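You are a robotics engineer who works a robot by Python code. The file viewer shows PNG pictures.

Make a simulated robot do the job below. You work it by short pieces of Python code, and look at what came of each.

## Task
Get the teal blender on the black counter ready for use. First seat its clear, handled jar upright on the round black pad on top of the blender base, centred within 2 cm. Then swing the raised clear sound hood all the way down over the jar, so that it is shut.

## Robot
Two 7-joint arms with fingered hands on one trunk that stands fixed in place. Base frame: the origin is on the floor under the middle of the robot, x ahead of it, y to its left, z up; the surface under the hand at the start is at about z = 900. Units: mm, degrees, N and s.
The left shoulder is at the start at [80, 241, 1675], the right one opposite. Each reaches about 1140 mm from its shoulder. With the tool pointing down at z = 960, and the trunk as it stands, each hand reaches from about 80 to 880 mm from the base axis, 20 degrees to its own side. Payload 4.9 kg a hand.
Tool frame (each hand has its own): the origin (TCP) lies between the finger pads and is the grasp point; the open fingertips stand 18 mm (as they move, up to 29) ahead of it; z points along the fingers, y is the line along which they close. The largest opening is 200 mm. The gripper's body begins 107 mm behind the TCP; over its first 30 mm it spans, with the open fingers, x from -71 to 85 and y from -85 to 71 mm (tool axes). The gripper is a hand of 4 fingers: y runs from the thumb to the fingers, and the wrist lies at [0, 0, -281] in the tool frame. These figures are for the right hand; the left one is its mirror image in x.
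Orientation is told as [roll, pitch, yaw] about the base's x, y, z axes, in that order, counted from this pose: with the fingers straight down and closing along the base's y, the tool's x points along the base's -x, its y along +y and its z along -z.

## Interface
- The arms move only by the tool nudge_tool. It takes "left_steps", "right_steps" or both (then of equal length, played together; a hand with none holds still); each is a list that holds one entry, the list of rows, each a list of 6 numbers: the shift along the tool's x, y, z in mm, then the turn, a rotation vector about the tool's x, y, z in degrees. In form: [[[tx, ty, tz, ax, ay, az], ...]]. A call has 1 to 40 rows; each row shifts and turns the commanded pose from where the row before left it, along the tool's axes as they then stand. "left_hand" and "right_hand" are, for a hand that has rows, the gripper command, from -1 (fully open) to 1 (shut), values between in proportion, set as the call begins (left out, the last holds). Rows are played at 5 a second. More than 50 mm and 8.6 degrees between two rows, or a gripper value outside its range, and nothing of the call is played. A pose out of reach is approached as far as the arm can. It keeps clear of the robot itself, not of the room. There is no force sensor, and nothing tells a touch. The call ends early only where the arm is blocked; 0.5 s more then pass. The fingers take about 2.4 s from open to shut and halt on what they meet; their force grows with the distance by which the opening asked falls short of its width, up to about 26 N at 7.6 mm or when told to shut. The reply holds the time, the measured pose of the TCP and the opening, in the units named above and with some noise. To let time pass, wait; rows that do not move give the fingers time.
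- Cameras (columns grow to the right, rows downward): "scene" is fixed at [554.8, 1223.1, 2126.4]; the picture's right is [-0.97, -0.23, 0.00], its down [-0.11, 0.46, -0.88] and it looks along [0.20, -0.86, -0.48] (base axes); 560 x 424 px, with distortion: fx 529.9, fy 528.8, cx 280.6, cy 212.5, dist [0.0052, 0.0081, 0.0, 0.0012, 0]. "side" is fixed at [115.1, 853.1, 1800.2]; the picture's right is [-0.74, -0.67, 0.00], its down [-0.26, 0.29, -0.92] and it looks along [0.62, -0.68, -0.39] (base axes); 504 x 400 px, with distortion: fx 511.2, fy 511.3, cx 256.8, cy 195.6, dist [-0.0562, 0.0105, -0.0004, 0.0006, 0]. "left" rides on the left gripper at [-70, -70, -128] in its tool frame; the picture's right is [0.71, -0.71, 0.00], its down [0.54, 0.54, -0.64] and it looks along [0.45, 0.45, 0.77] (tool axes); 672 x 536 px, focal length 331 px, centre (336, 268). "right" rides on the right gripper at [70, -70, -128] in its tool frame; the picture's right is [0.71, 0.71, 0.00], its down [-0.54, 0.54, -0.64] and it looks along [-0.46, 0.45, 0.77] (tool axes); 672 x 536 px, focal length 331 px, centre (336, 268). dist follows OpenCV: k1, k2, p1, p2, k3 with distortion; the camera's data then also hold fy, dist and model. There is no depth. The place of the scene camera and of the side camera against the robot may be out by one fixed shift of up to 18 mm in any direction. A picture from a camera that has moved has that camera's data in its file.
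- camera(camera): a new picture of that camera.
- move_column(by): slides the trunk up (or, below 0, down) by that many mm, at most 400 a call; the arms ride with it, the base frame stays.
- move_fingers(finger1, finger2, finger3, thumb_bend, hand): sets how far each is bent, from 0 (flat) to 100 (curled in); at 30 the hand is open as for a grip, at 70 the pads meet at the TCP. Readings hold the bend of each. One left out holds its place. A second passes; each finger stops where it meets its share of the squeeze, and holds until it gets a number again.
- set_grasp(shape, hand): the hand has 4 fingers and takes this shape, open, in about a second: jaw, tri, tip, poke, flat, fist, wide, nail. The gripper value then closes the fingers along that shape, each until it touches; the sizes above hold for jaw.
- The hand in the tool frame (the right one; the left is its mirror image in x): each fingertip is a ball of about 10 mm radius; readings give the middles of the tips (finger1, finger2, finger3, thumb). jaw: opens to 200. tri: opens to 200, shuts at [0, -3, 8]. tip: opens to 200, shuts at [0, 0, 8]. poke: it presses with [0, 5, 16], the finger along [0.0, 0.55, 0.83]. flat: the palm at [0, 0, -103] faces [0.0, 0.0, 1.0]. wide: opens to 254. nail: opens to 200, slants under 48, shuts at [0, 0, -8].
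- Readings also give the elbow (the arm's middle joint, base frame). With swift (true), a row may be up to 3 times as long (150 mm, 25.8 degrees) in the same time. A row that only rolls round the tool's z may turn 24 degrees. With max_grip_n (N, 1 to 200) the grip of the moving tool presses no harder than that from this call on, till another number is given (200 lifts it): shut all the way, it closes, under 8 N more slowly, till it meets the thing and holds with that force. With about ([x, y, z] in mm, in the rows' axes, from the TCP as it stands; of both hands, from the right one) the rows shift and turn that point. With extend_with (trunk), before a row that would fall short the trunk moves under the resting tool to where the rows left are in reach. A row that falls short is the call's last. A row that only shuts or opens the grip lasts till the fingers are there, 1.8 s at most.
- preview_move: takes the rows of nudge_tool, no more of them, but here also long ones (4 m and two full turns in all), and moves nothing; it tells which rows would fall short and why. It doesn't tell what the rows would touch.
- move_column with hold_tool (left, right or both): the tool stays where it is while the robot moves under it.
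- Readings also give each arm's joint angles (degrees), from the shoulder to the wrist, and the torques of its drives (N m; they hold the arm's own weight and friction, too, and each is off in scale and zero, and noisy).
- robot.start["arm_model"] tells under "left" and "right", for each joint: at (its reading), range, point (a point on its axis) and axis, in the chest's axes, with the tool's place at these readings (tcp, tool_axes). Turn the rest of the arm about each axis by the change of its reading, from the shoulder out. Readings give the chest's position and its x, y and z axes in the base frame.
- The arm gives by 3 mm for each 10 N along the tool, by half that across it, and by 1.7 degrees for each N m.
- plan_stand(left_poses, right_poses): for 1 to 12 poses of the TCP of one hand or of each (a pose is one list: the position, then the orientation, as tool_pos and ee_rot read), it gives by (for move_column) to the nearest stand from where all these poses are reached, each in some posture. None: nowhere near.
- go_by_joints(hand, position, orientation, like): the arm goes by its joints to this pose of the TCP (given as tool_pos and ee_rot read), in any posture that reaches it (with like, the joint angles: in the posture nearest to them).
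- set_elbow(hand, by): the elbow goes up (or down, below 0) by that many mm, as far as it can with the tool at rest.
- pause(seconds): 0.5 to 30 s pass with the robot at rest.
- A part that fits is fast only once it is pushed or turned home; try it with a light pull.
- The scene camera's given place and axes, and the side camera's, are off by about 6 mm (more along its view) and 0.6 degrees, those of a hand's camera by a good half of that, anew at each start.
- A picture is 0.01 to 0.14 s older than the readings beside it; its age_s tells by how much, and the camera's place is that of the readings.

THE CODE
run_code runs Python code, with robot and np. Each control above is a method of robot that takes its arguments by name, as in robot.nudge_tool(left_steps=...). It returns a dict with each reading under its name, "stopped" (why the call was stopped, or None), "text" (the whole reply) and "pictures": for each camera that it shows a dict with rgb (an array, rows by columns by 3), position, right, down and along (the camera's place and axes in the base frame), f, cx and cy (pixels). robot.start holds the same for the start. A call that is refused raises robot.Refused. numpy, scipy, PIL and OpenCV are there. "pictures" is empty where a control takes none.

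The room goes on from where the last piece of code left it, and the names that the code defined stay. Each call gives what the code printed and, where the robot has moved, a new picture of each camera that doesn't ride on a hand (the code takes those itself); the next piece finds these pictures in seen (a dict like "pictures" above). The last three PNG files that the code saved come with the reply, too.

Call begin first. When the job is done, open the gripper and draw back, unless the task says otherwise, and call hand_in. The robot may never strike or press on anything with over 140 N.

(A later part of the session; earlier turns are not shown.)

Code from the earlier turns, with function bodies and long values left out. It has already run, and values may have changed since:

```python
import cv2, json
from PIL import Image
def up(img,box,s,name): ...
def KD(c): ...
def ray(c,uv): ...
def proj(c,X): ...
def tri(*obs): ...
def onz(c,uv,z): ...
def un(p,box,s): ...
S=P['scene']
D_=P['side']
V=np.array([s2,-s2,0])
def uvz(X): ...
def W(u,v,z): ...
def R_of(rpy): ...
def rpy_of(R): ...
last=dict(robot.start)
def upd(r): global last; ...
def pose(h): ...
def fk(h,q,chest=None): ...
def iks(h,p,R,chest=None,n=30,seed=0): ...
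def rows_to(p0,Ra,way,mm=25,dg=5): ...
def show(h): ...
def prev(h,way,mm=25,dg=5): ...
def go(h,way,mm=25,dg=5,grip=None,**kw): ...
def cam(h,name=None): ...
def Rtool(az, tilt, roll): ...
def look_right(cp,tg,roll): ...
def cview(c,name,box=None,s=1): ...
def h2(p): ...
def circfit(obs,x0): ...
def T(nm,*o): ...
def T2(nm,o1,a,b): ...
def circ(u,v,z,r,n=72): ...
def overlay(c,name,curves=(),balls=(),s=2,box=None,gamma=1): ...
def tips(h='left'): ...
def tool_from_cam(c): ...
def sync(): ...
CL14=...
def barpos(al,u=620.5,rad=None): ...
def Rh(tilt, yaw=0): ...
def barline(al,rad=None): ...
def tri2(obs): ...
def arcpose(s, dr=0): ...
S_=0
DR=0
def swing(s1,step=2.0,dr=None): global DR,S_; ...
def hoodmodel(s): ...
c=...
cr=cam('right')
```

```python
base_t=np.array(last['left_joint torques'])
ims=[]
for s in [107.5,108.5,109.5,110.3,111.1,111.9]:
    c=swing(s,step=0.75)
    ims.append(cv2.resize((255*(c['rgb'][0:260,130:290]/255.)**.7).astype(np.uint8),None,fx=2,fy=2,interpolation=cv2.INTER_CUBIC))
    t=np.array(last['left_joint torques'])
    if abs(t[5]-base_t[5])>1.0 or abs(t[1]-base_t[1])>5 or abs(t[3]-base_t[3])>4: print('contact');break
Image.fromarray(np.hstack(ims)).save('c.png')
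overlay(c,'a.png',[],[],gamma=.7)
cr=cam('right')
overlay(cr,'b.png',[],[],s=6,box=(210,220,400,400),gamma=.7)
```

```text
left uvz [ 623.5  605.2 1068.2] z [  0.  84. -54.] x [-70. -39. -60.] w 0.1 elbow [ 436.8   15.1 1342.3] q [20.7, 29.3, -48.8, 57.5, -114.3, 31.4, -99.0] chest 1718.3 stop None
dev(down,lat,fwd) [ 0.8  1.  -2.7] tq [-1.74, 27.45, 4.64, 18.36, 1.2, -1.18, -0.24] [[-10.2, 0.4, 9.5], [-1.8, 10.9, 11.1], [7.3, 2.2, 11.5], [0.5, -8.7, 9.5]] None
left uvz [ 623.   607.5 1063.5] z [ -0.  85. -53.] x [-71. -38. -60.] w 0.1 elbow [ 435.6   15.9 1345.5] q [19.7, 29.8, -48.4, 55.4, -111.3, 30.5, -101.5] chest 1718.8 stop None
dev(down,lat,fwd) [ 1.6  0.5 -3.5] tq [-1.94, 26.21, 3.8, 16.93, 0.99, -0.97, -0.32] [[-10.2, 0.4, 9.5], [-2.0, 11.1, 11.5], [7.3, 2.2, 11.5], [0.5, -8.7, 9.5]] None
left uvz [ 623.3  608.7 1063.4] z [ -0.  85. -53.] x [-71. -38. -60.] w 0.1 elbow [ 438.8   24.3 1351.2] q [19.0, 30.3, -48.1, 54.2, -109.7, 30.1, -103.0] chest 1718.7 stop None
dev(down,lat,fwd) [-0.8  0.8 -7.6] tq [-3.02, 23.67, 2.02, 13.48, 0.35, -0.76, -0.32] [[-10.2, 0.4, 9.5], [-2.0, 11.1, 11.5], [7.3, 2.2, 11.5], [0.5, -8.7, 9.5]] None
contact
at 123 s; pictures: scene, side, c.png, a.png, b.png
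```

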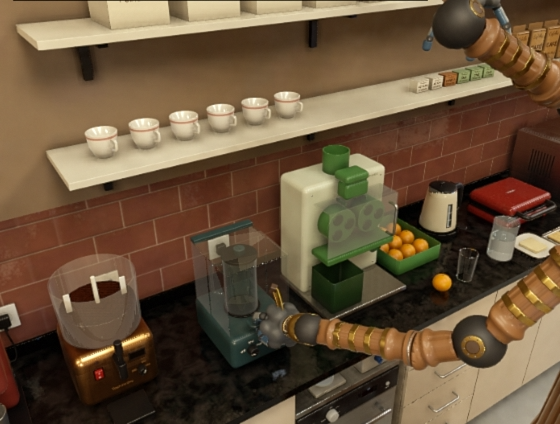

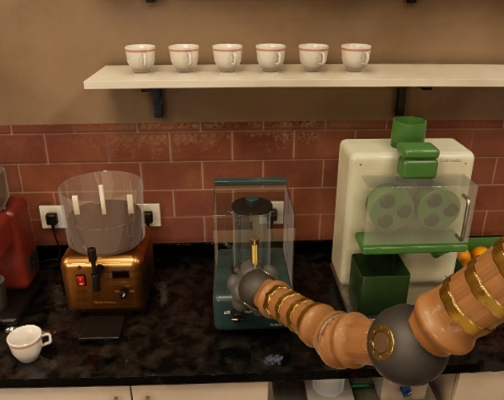

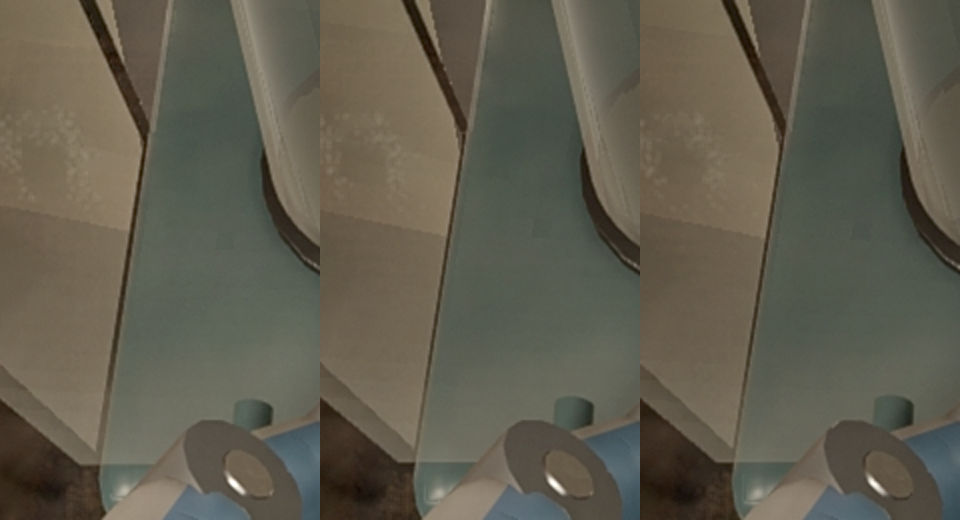

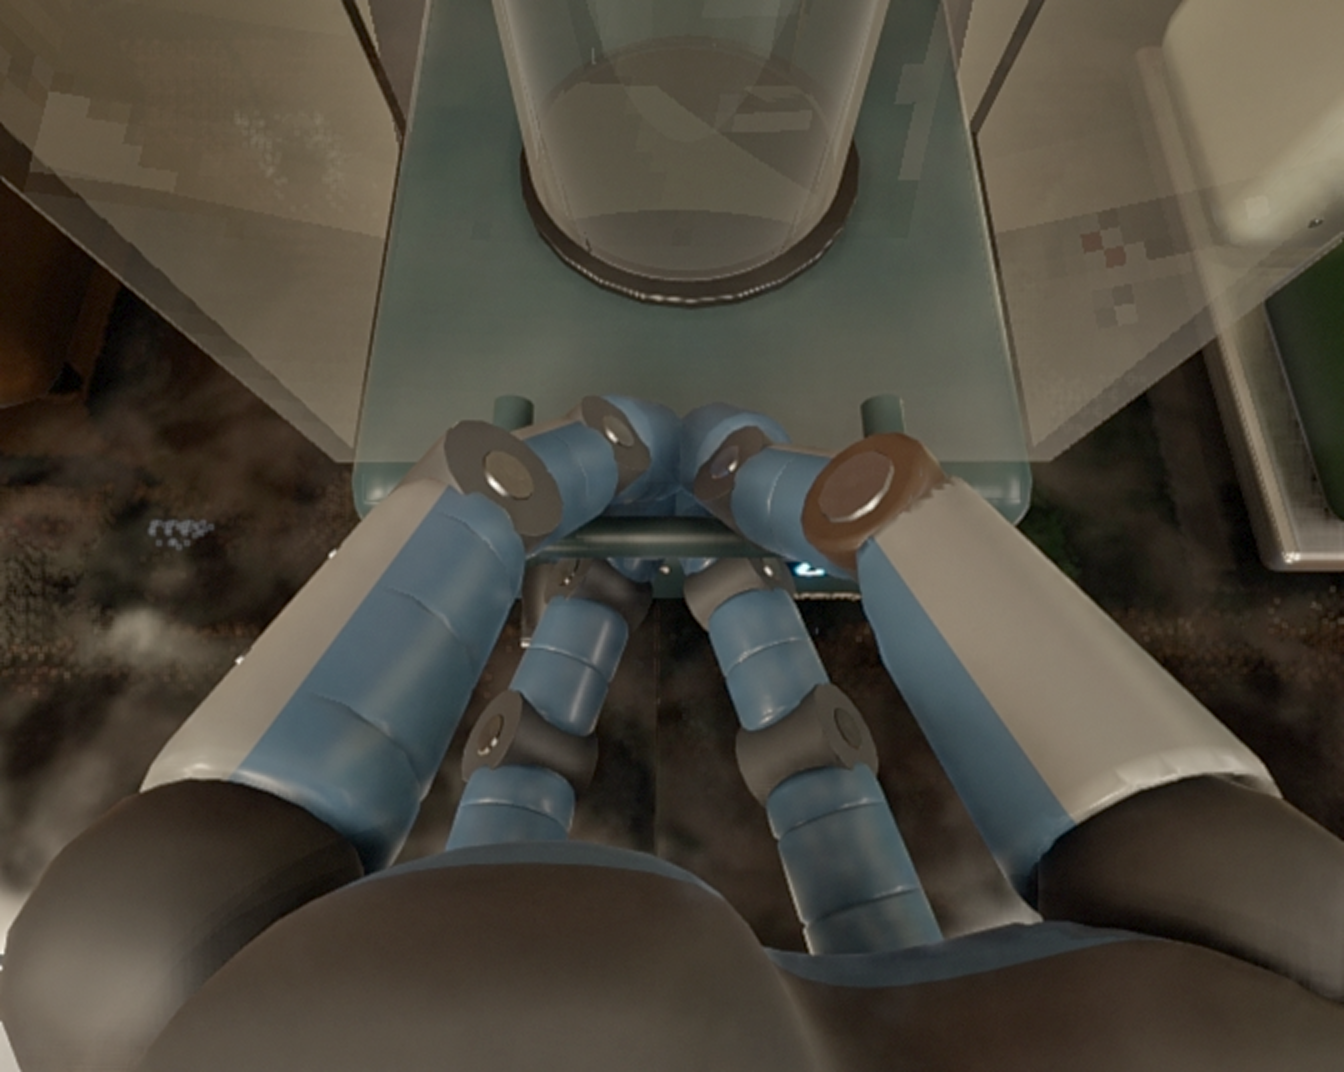

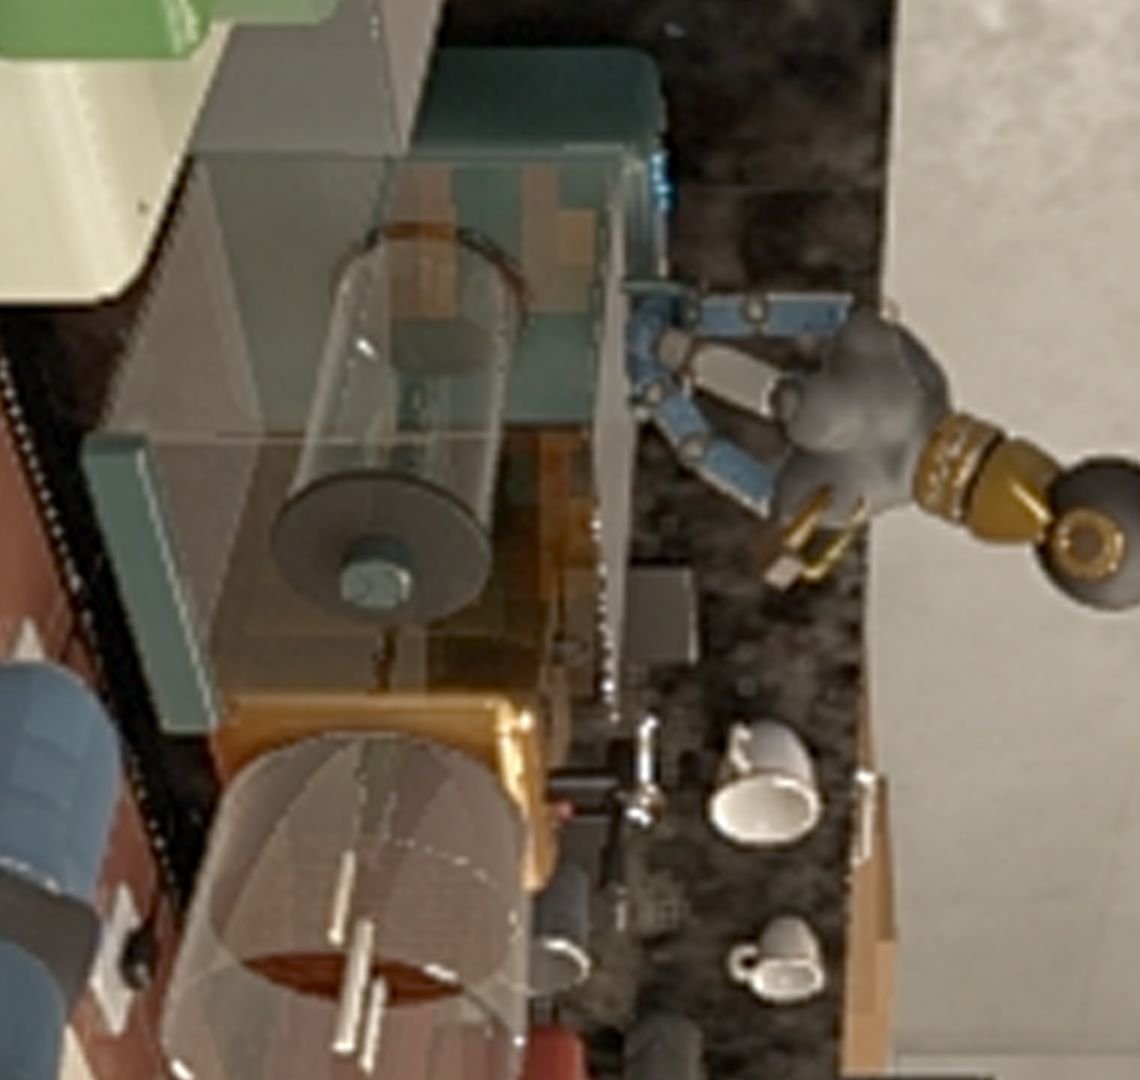

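```python
def onv(c,uv,v):
    o,d=ray(c,uv);return o+d*(v-o@V)/(d@V)
for v in [625,630,635,640,645]:
    a,b=onv(c,h2((513,408)),v),onv(c,h2((882,408)),v);bar=onv(c,h2((685,537)),v-34)
    print(v,uvz(a),np.linalg.norm(a-b),uvz(bar),Rtool(0,32,0).T@(bar-pose('left')[0]),uvz(onv(c,h2((685,462)),v)))
r=upd(robot.nudge_tool(left_steps=[[[0,0,-3,0,0,0]]*3]))
c=sync();show('left');print(last['left_joint torques'])
r=upd(robot.nudge_tool(left_steps=[[[0]*6]*4],left_hand=0.6))
c=sync();show('left');print(last['left_joint torques'],last['left_fingertips'])
overlay(c,'a.png',[],[],gamma=.7)
overlay(cam('right'),'b.png',[],[],s=6,box=(210,220,400,400),gamma=.7)
```

```text
625 [ 658.6  625.  1085. ] 81.9774656722176 [ 621.   591.  1096.9] [-19.   -2.3 -32.7] [ 619.9  625.  1055.8]
630 [ 661.   630.  1075.9] 87.65028322318939 [ 620.7  596.  1081.3] [ -8.4  -2.6 -20.3] [ 619.7  630.  1044.7]
635 [ 663.5  635.  1066.9] 93.32310077416118 [ 620.4  601.  1065.8] [ 2.1 -3.  -7.8] [ 619.4  635.  1033.6]
640 [ 665.9  640.  1057.8] 98.99591832513305 [ 620.   606.  1050.3] [12.6 -3.3  4.7] [ 619.2  640.  1022.6]
645 [ 668.3  645.  1048.7] 104.66873587610493 [ 619.7  611.  1034.7] [23.1 -3.6 17.2] [ 618.9  645.  1011.5]
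left uvz [ 623.6  608.4 1063.8] z [ -0.  84. -54.] x [-71. -38. -60.] w 0.1 elbow [ 436.1   15.6 1343.7] q [20.3, 29.5, -48.6, 56.2, -112.1, 30.7, -100.9] chest 1718.0 stop None
[0.22, 23.2, 3.23, 14.97, 0.55, -0.24, -0.29]
left uvz [ 624.1  603.7 1062. ] z [ -1.  84. -54.] x [-71. -38. -60.] w 41.4 elbow [ 436.6   16.7 1342. ] q [20.6, 29.2, -48.6, 56.4, -111.8, 31.0, -101.5] chest 1719.5 stop None
[-2.07, 25.56, 3.48, 19.16, 1.5, -0.72, -0.25] [[-28.7, 0.3, 8.3], [0.3, 30.6, 7.9], [29.9, -0.2, 7.4], [-0.5, -29.0, 7.5]]
at 128 s; pictures: scene, side, a.png, b.png
```

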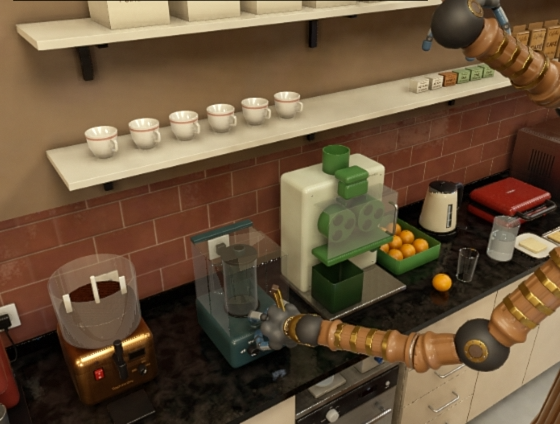

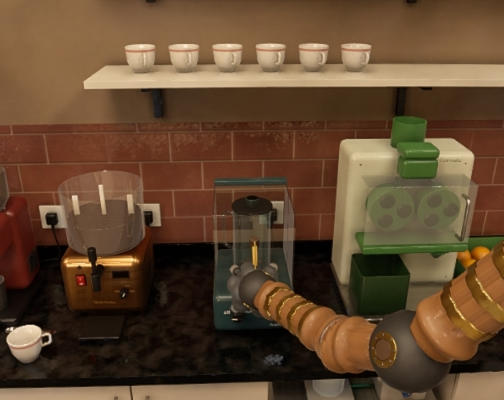

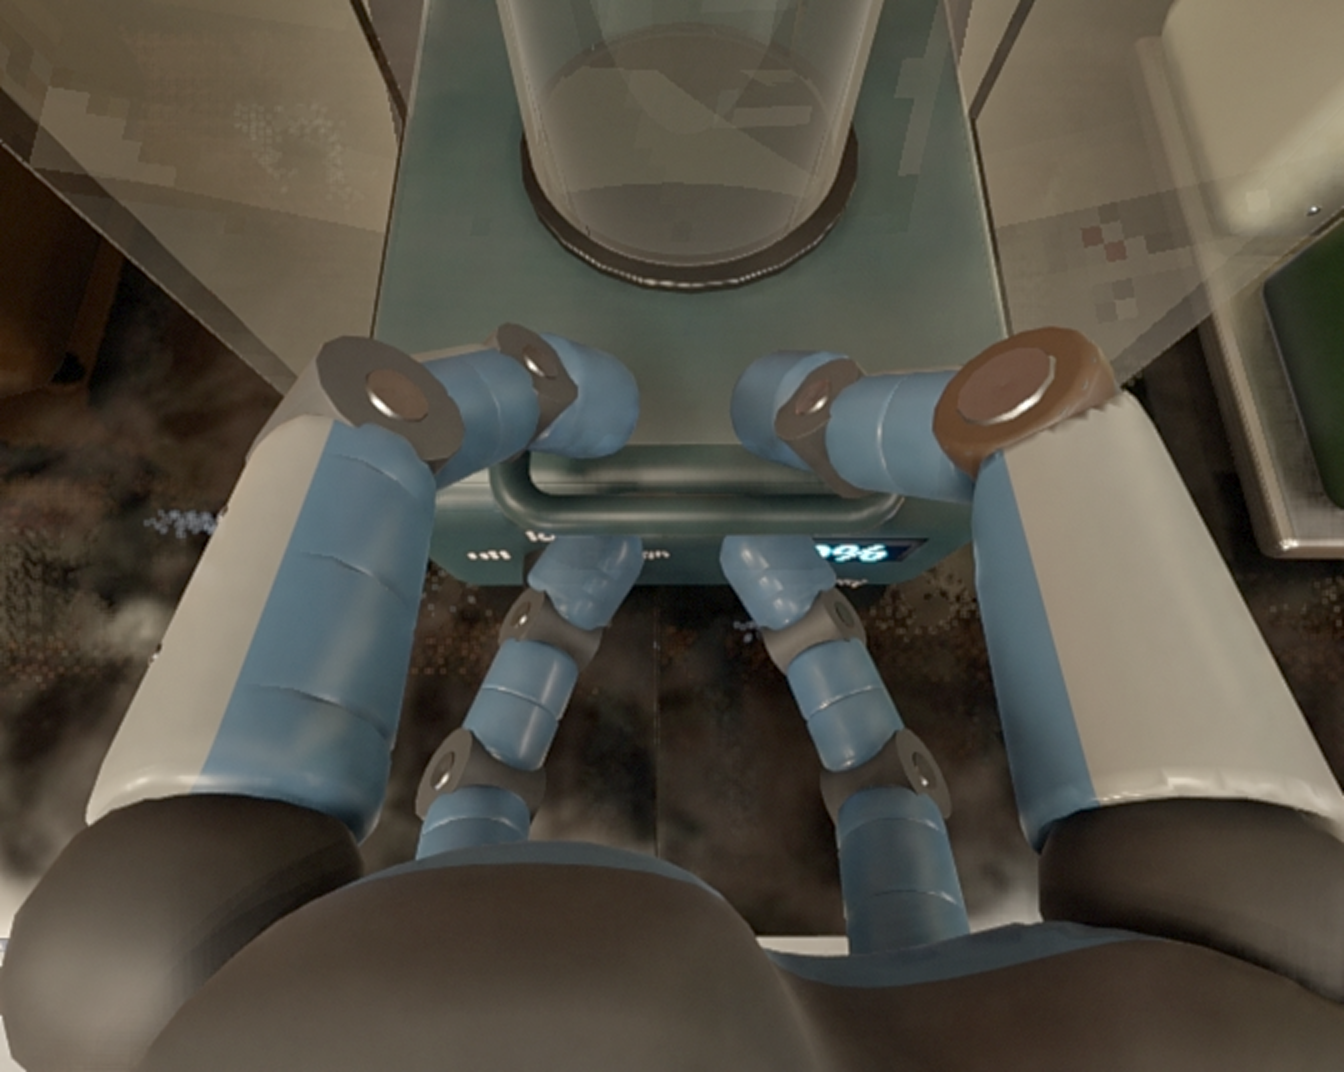

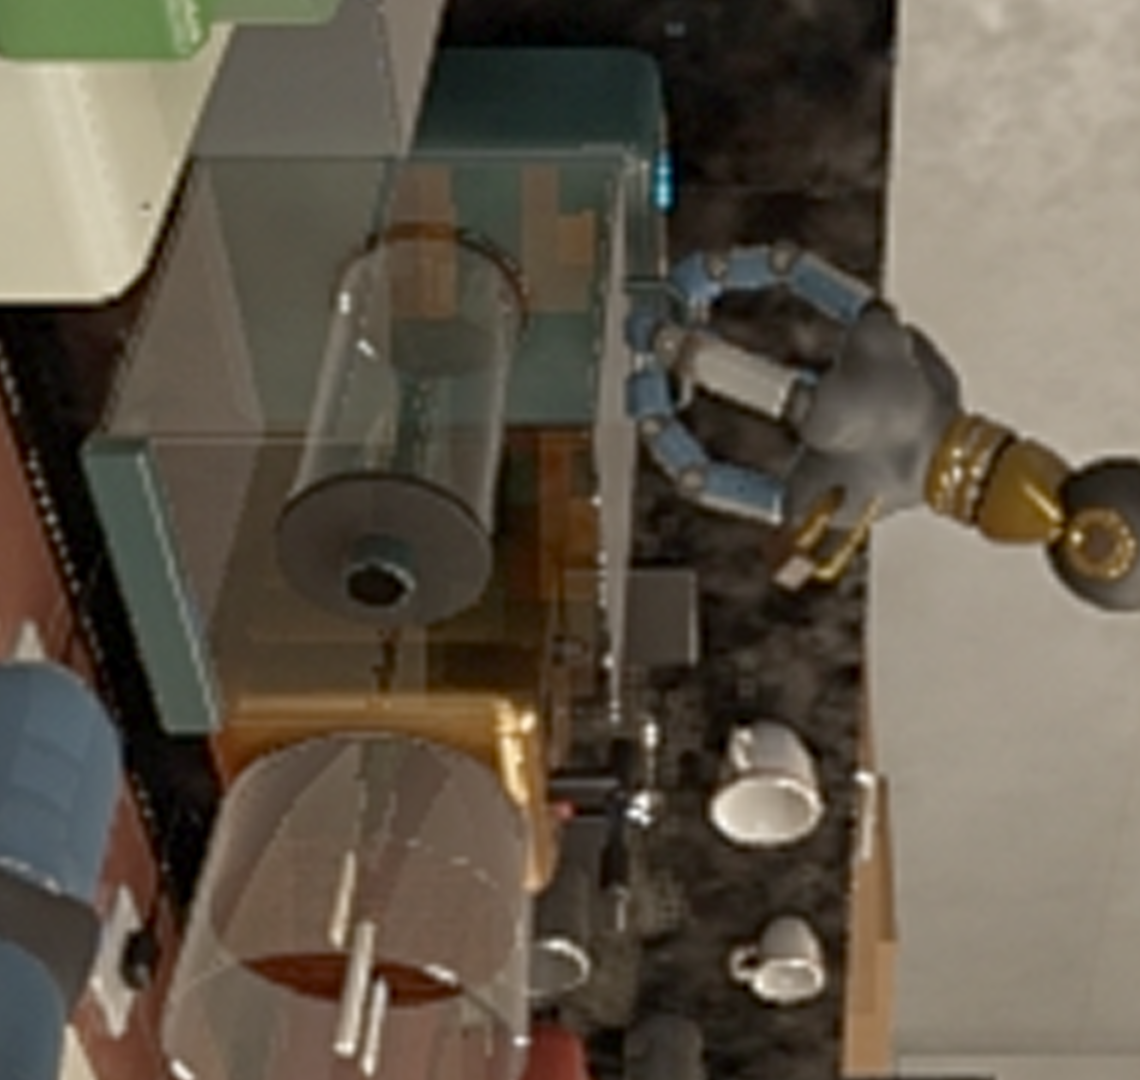

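```python
r=upd(robot.nudge_tool(left_steps=[[[0,0,-4,0,0,0]]*8]))
c=sync();show('left');print(last['left_joint torques'])
overlay(c,'a.png',[],[],gamma=.7)
overlay(cam('right'),'b.png',[],[],s=6,box=(210,220,400,400),gamma=.7)
```

```text
left uvz [ 623.7  577.6 1080.9] z [ -0.  84. -54.] x [-71. -38. -60.] w 40.1 elbow [ 422.2  -16.5 1328.4] q [26.6, 25.4, -49.6, 64.9, -118.4, 35.6, -97.3] chest 1719.5 stop None
[-0.83, 23.02, 3.89, 18.25, 1.22, -0.74, -0.21]
at 130 s; pictures: scene, side, a.png, b.png
```

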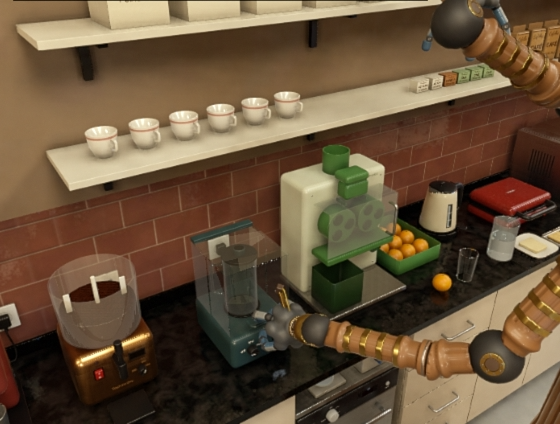

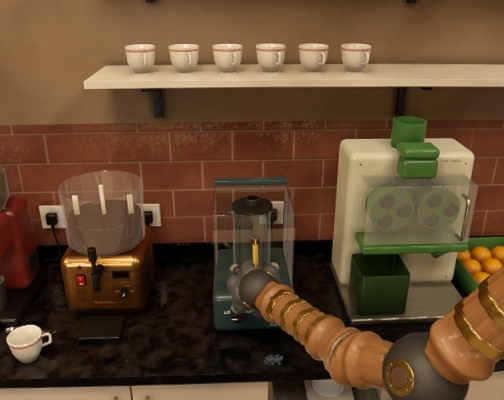

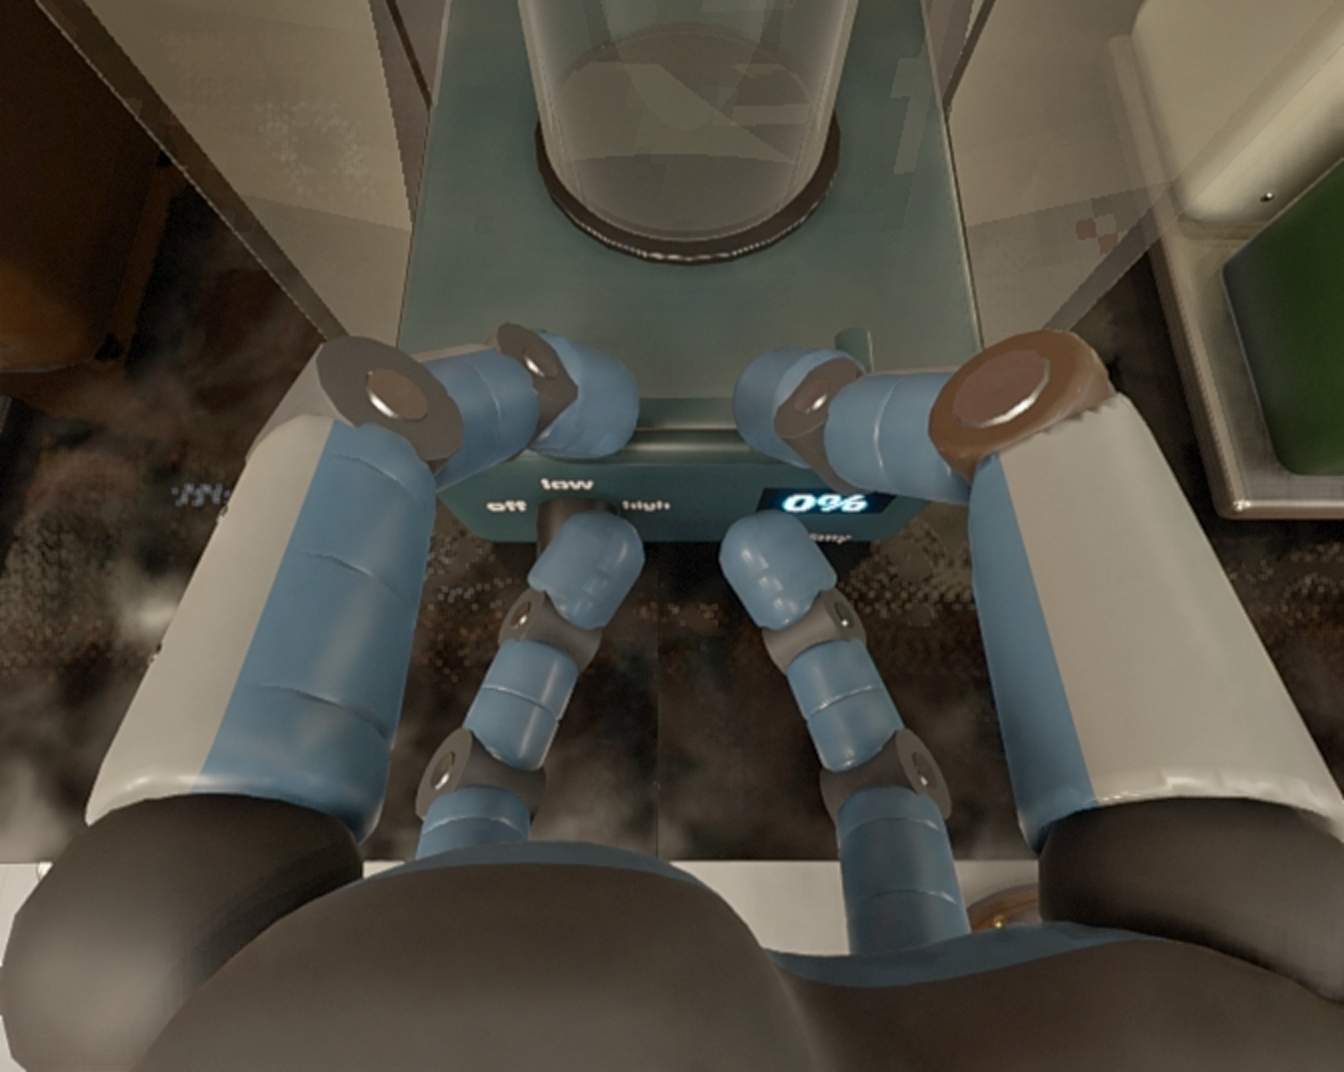

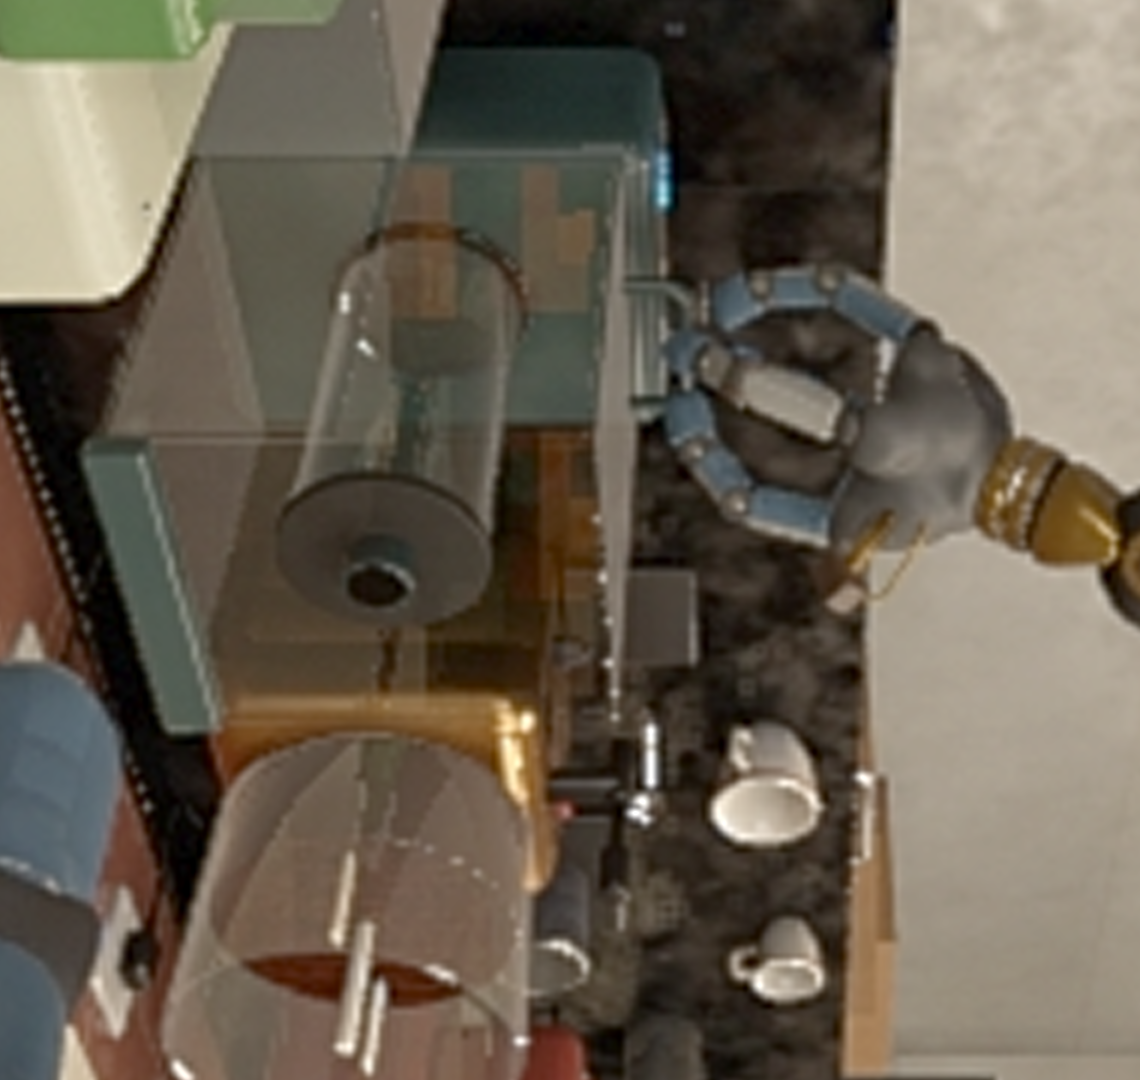

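```python
go('left',[(W(623,490,1160),Rh(25))],mm=15)
sync()
go('left',[(W(621,470,1220),Rh(0))],mm=15,dg=4,grip=-1,max_grip_n=200)
K1=sync();overlay(K1,'a.png',gamma=.7)
go('left',[(W(820,490,1230),Rtool(-35,0,-45))],mm=20,dg=4)
K2=sync();overlay(K2,'b.png',gamma=.7)
```

```text
left uvz [ 622.4  489.2 1160.1] z [  1.  91. -42.] x [-71. -29. -64.] w 40.1 elbow [ 337.6  -76.3 1287.1] q [41.4, 11.2, -45.2, 86.9, -120.8, 49.3, -104.2] chest 1719.8 stop None
left uvz [ 622.3  468.5 1219.5] z [ -0. 100.   0.] x [-71.   0. -71.] w 191.1 elbow [ 309.9  -79.3 1280.6] q [43.1, 6.7, -40.2, 82.4, -83.0, 48.3, -138.8] chest 1719.8 stop None
left uvz [ 747.6  485.3 1224.4] z [-38.  92.  -0.] x [-65. -27. -71.] w 199.8 elbow [ 548.6   49.6 1452.7] q [22.0, 48.8, -34.0, 15.9, -56.7, 80.7, -163.3] chest 1719.3 stop None
at 136 s; pictures: scene, side, a.png, b.png
```

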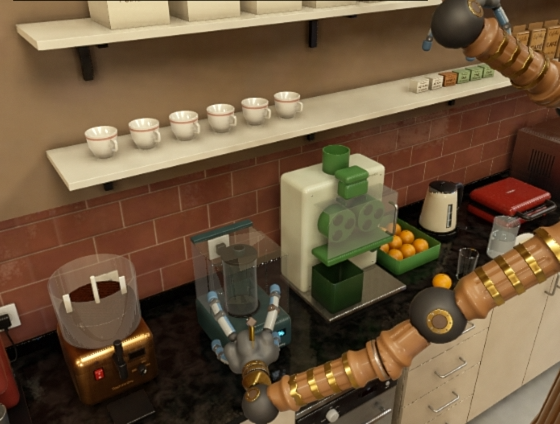

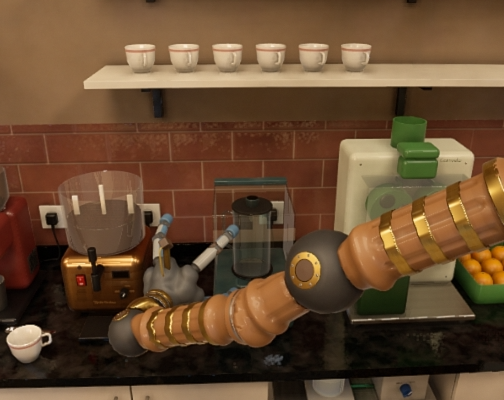

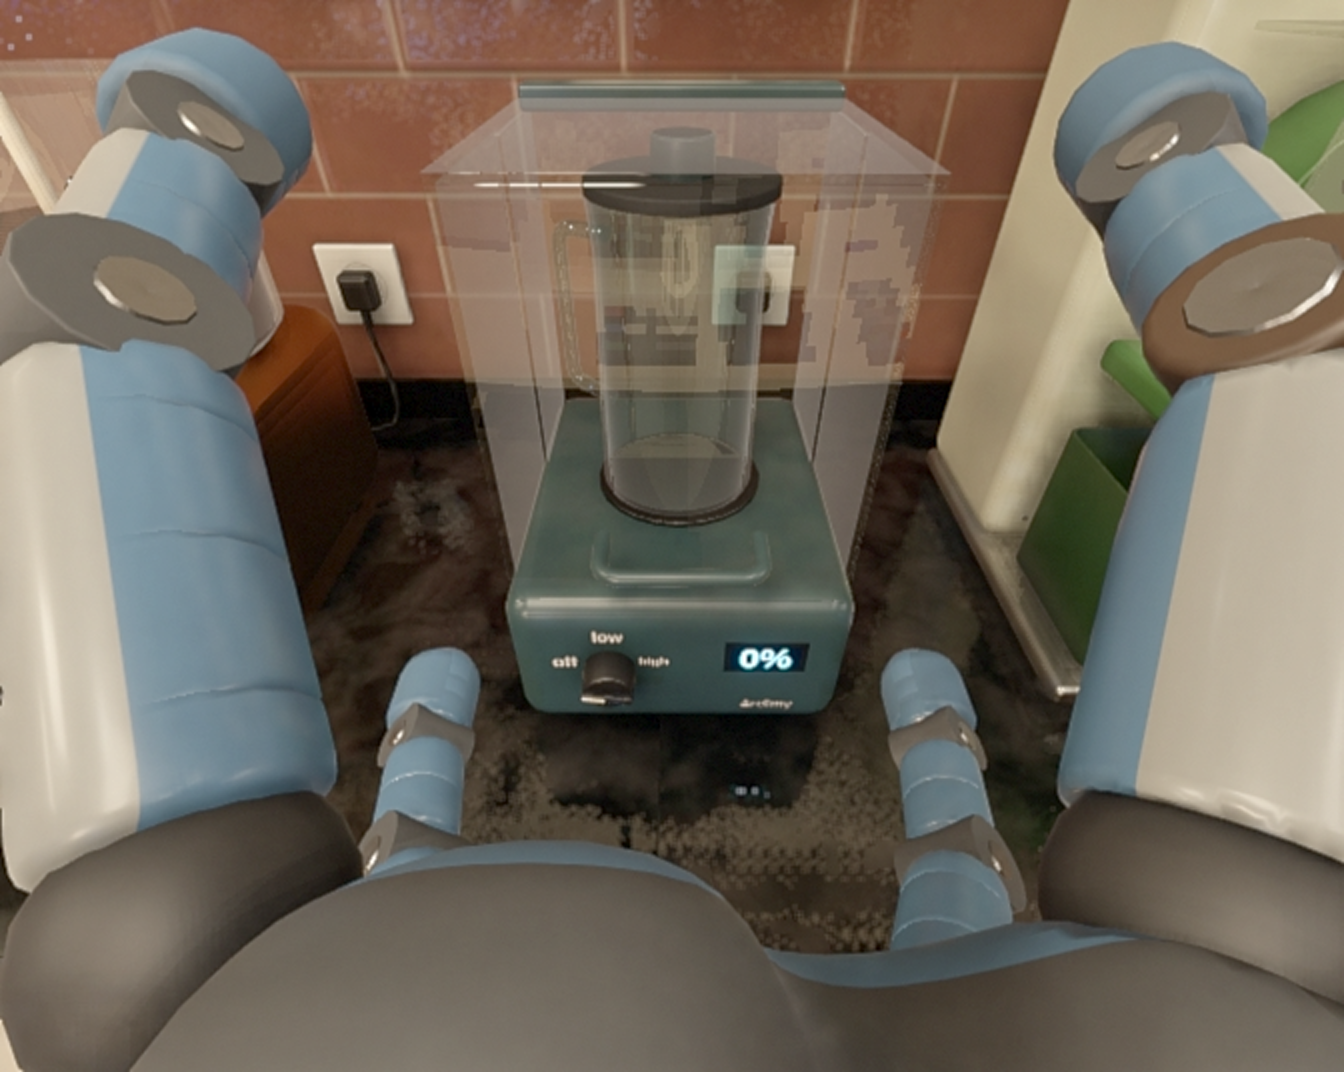

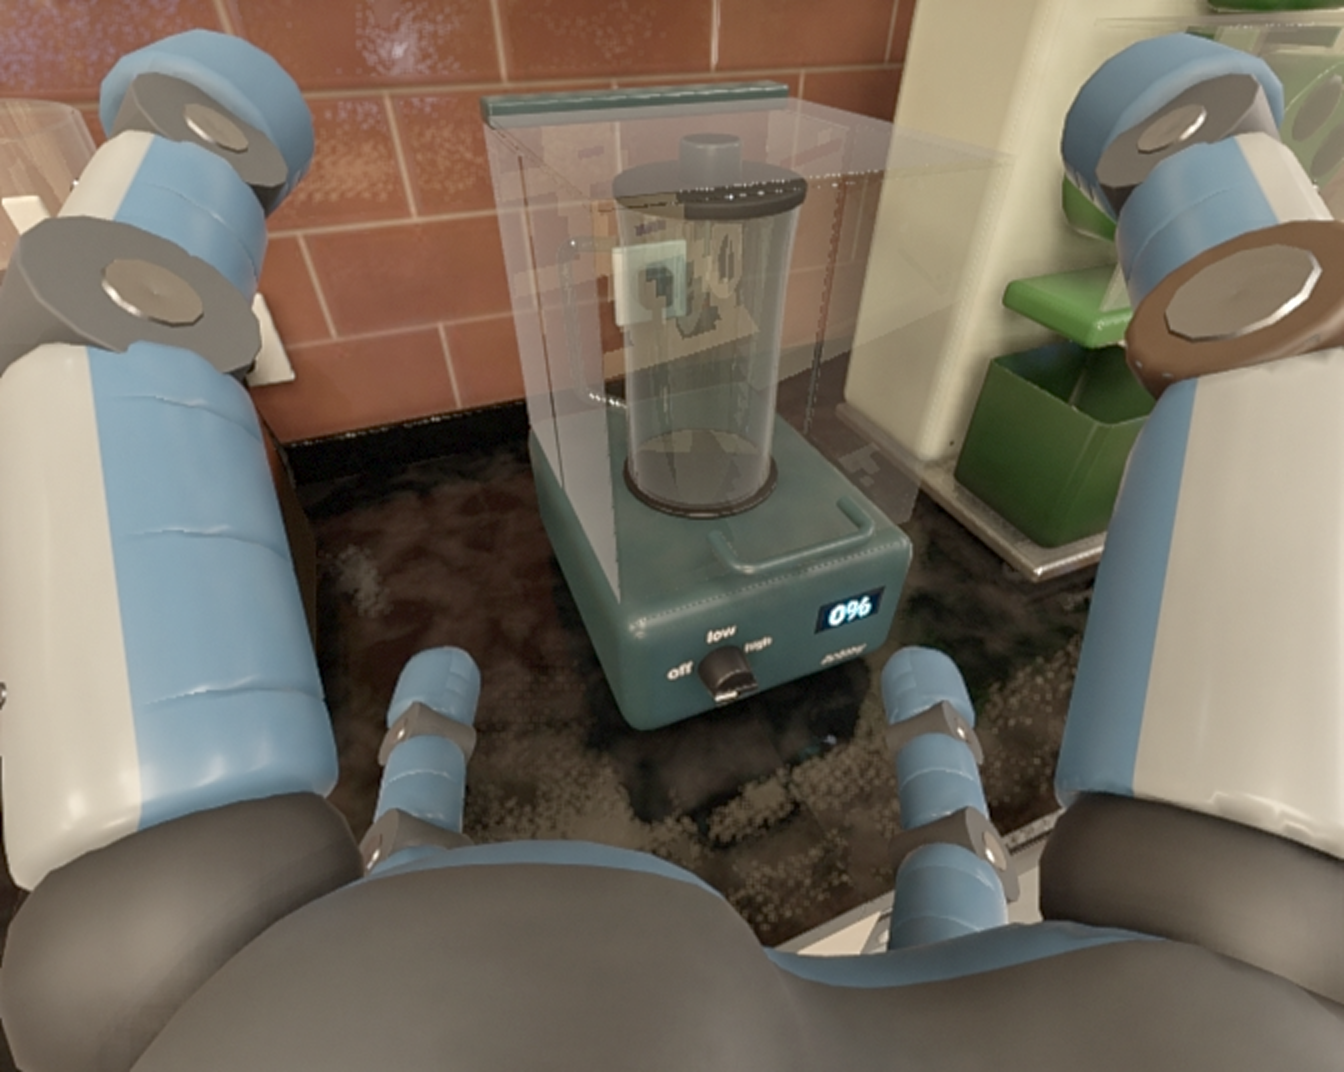

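```python
T('top FR',(K1,(951,172)),(K2,(1015,155)));T('bot FR',(K1,(851,582)),(K2,(910,520)))
T('top FL',(K1,(422,172)),(K2,(603,201)));T('bot FL',(K1,(513,580)),(K2,(620,600)))
print('pad',*circfit([(K1,[(601,480),(759,480),(680,524)]),(K2,[(624,474),(777,470),(705,517)]),(CL14,[(578,524),(778,524),(678,585)])],[617,754,1036,60]))
print('jar foot',*circfit([(K1,[(608,480),(751,480),(680,516)]),(K2,[(631,474),(769,470),(705,508)]),(CL14,[(586,524),(767,524),(677,574)])],[617,754,1036,53]))
overlay(K2,'a.png',s=5,box=(230,30,520,370),gamma=.7)
go('left',[(W(600,400,1350),Rtool(0,20,-45)),(W(450,330,1400),Rtool(0,40,-45))],mm=20,dg=4)
r=upd(robot.pause(seconds=3))
S2=cam('scene');D2=cam('side')
im=np.vstack([np.hstack([S['rgb'],S2['rgb']]),np.hstack([cv2.resize(D_['rgb'],(560,444)),cv2.resize(D2['rgb'],(560,444))])])
Image.fromarray(cv2.resize(im,None,fx=1.4,fy=1.4,interpolation=cv2.INTER_CUBIC)).save('b.png')
up(S2['rgb'],(160,200,320,390),5,'c.png')
```

```text
top FR [ 514.1  631.3 1261.5] [1.1 1.1]
bot FR [ 516.5  627.1 1045.2] [1.7 1.7]
top FL [ 718.8  624.7 1262. ] [0.6 0.6]
bot FL [ 720.2  636.2 1038.3] [2.2 2.2]
pad [ 617.9  745.9 1038.9   58.2] [-0.3  0.2  0.7  0.4  0.1 -1.1  0.1 -0.6  0.6]
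jar foot [ 618.5  746.  1041.9   52.7] [-0.3  0.8  1.3  0.1 -0.6 -2.3  0.5 -0.6  1. ]
left uvz [ 446.2  328.4 1402.8] z [  0.  77. -64.] x [-71. -45. -54.] w 199.8 elbow [ 240.2  -79.4 1270.8] q [56.9, -1.5, -57.5, 145.0, -147.8, 101.8, -70.5] chest 1720.5 stop None
at 144 s; pictures: scene, side, a.png, b.png, c.png
```

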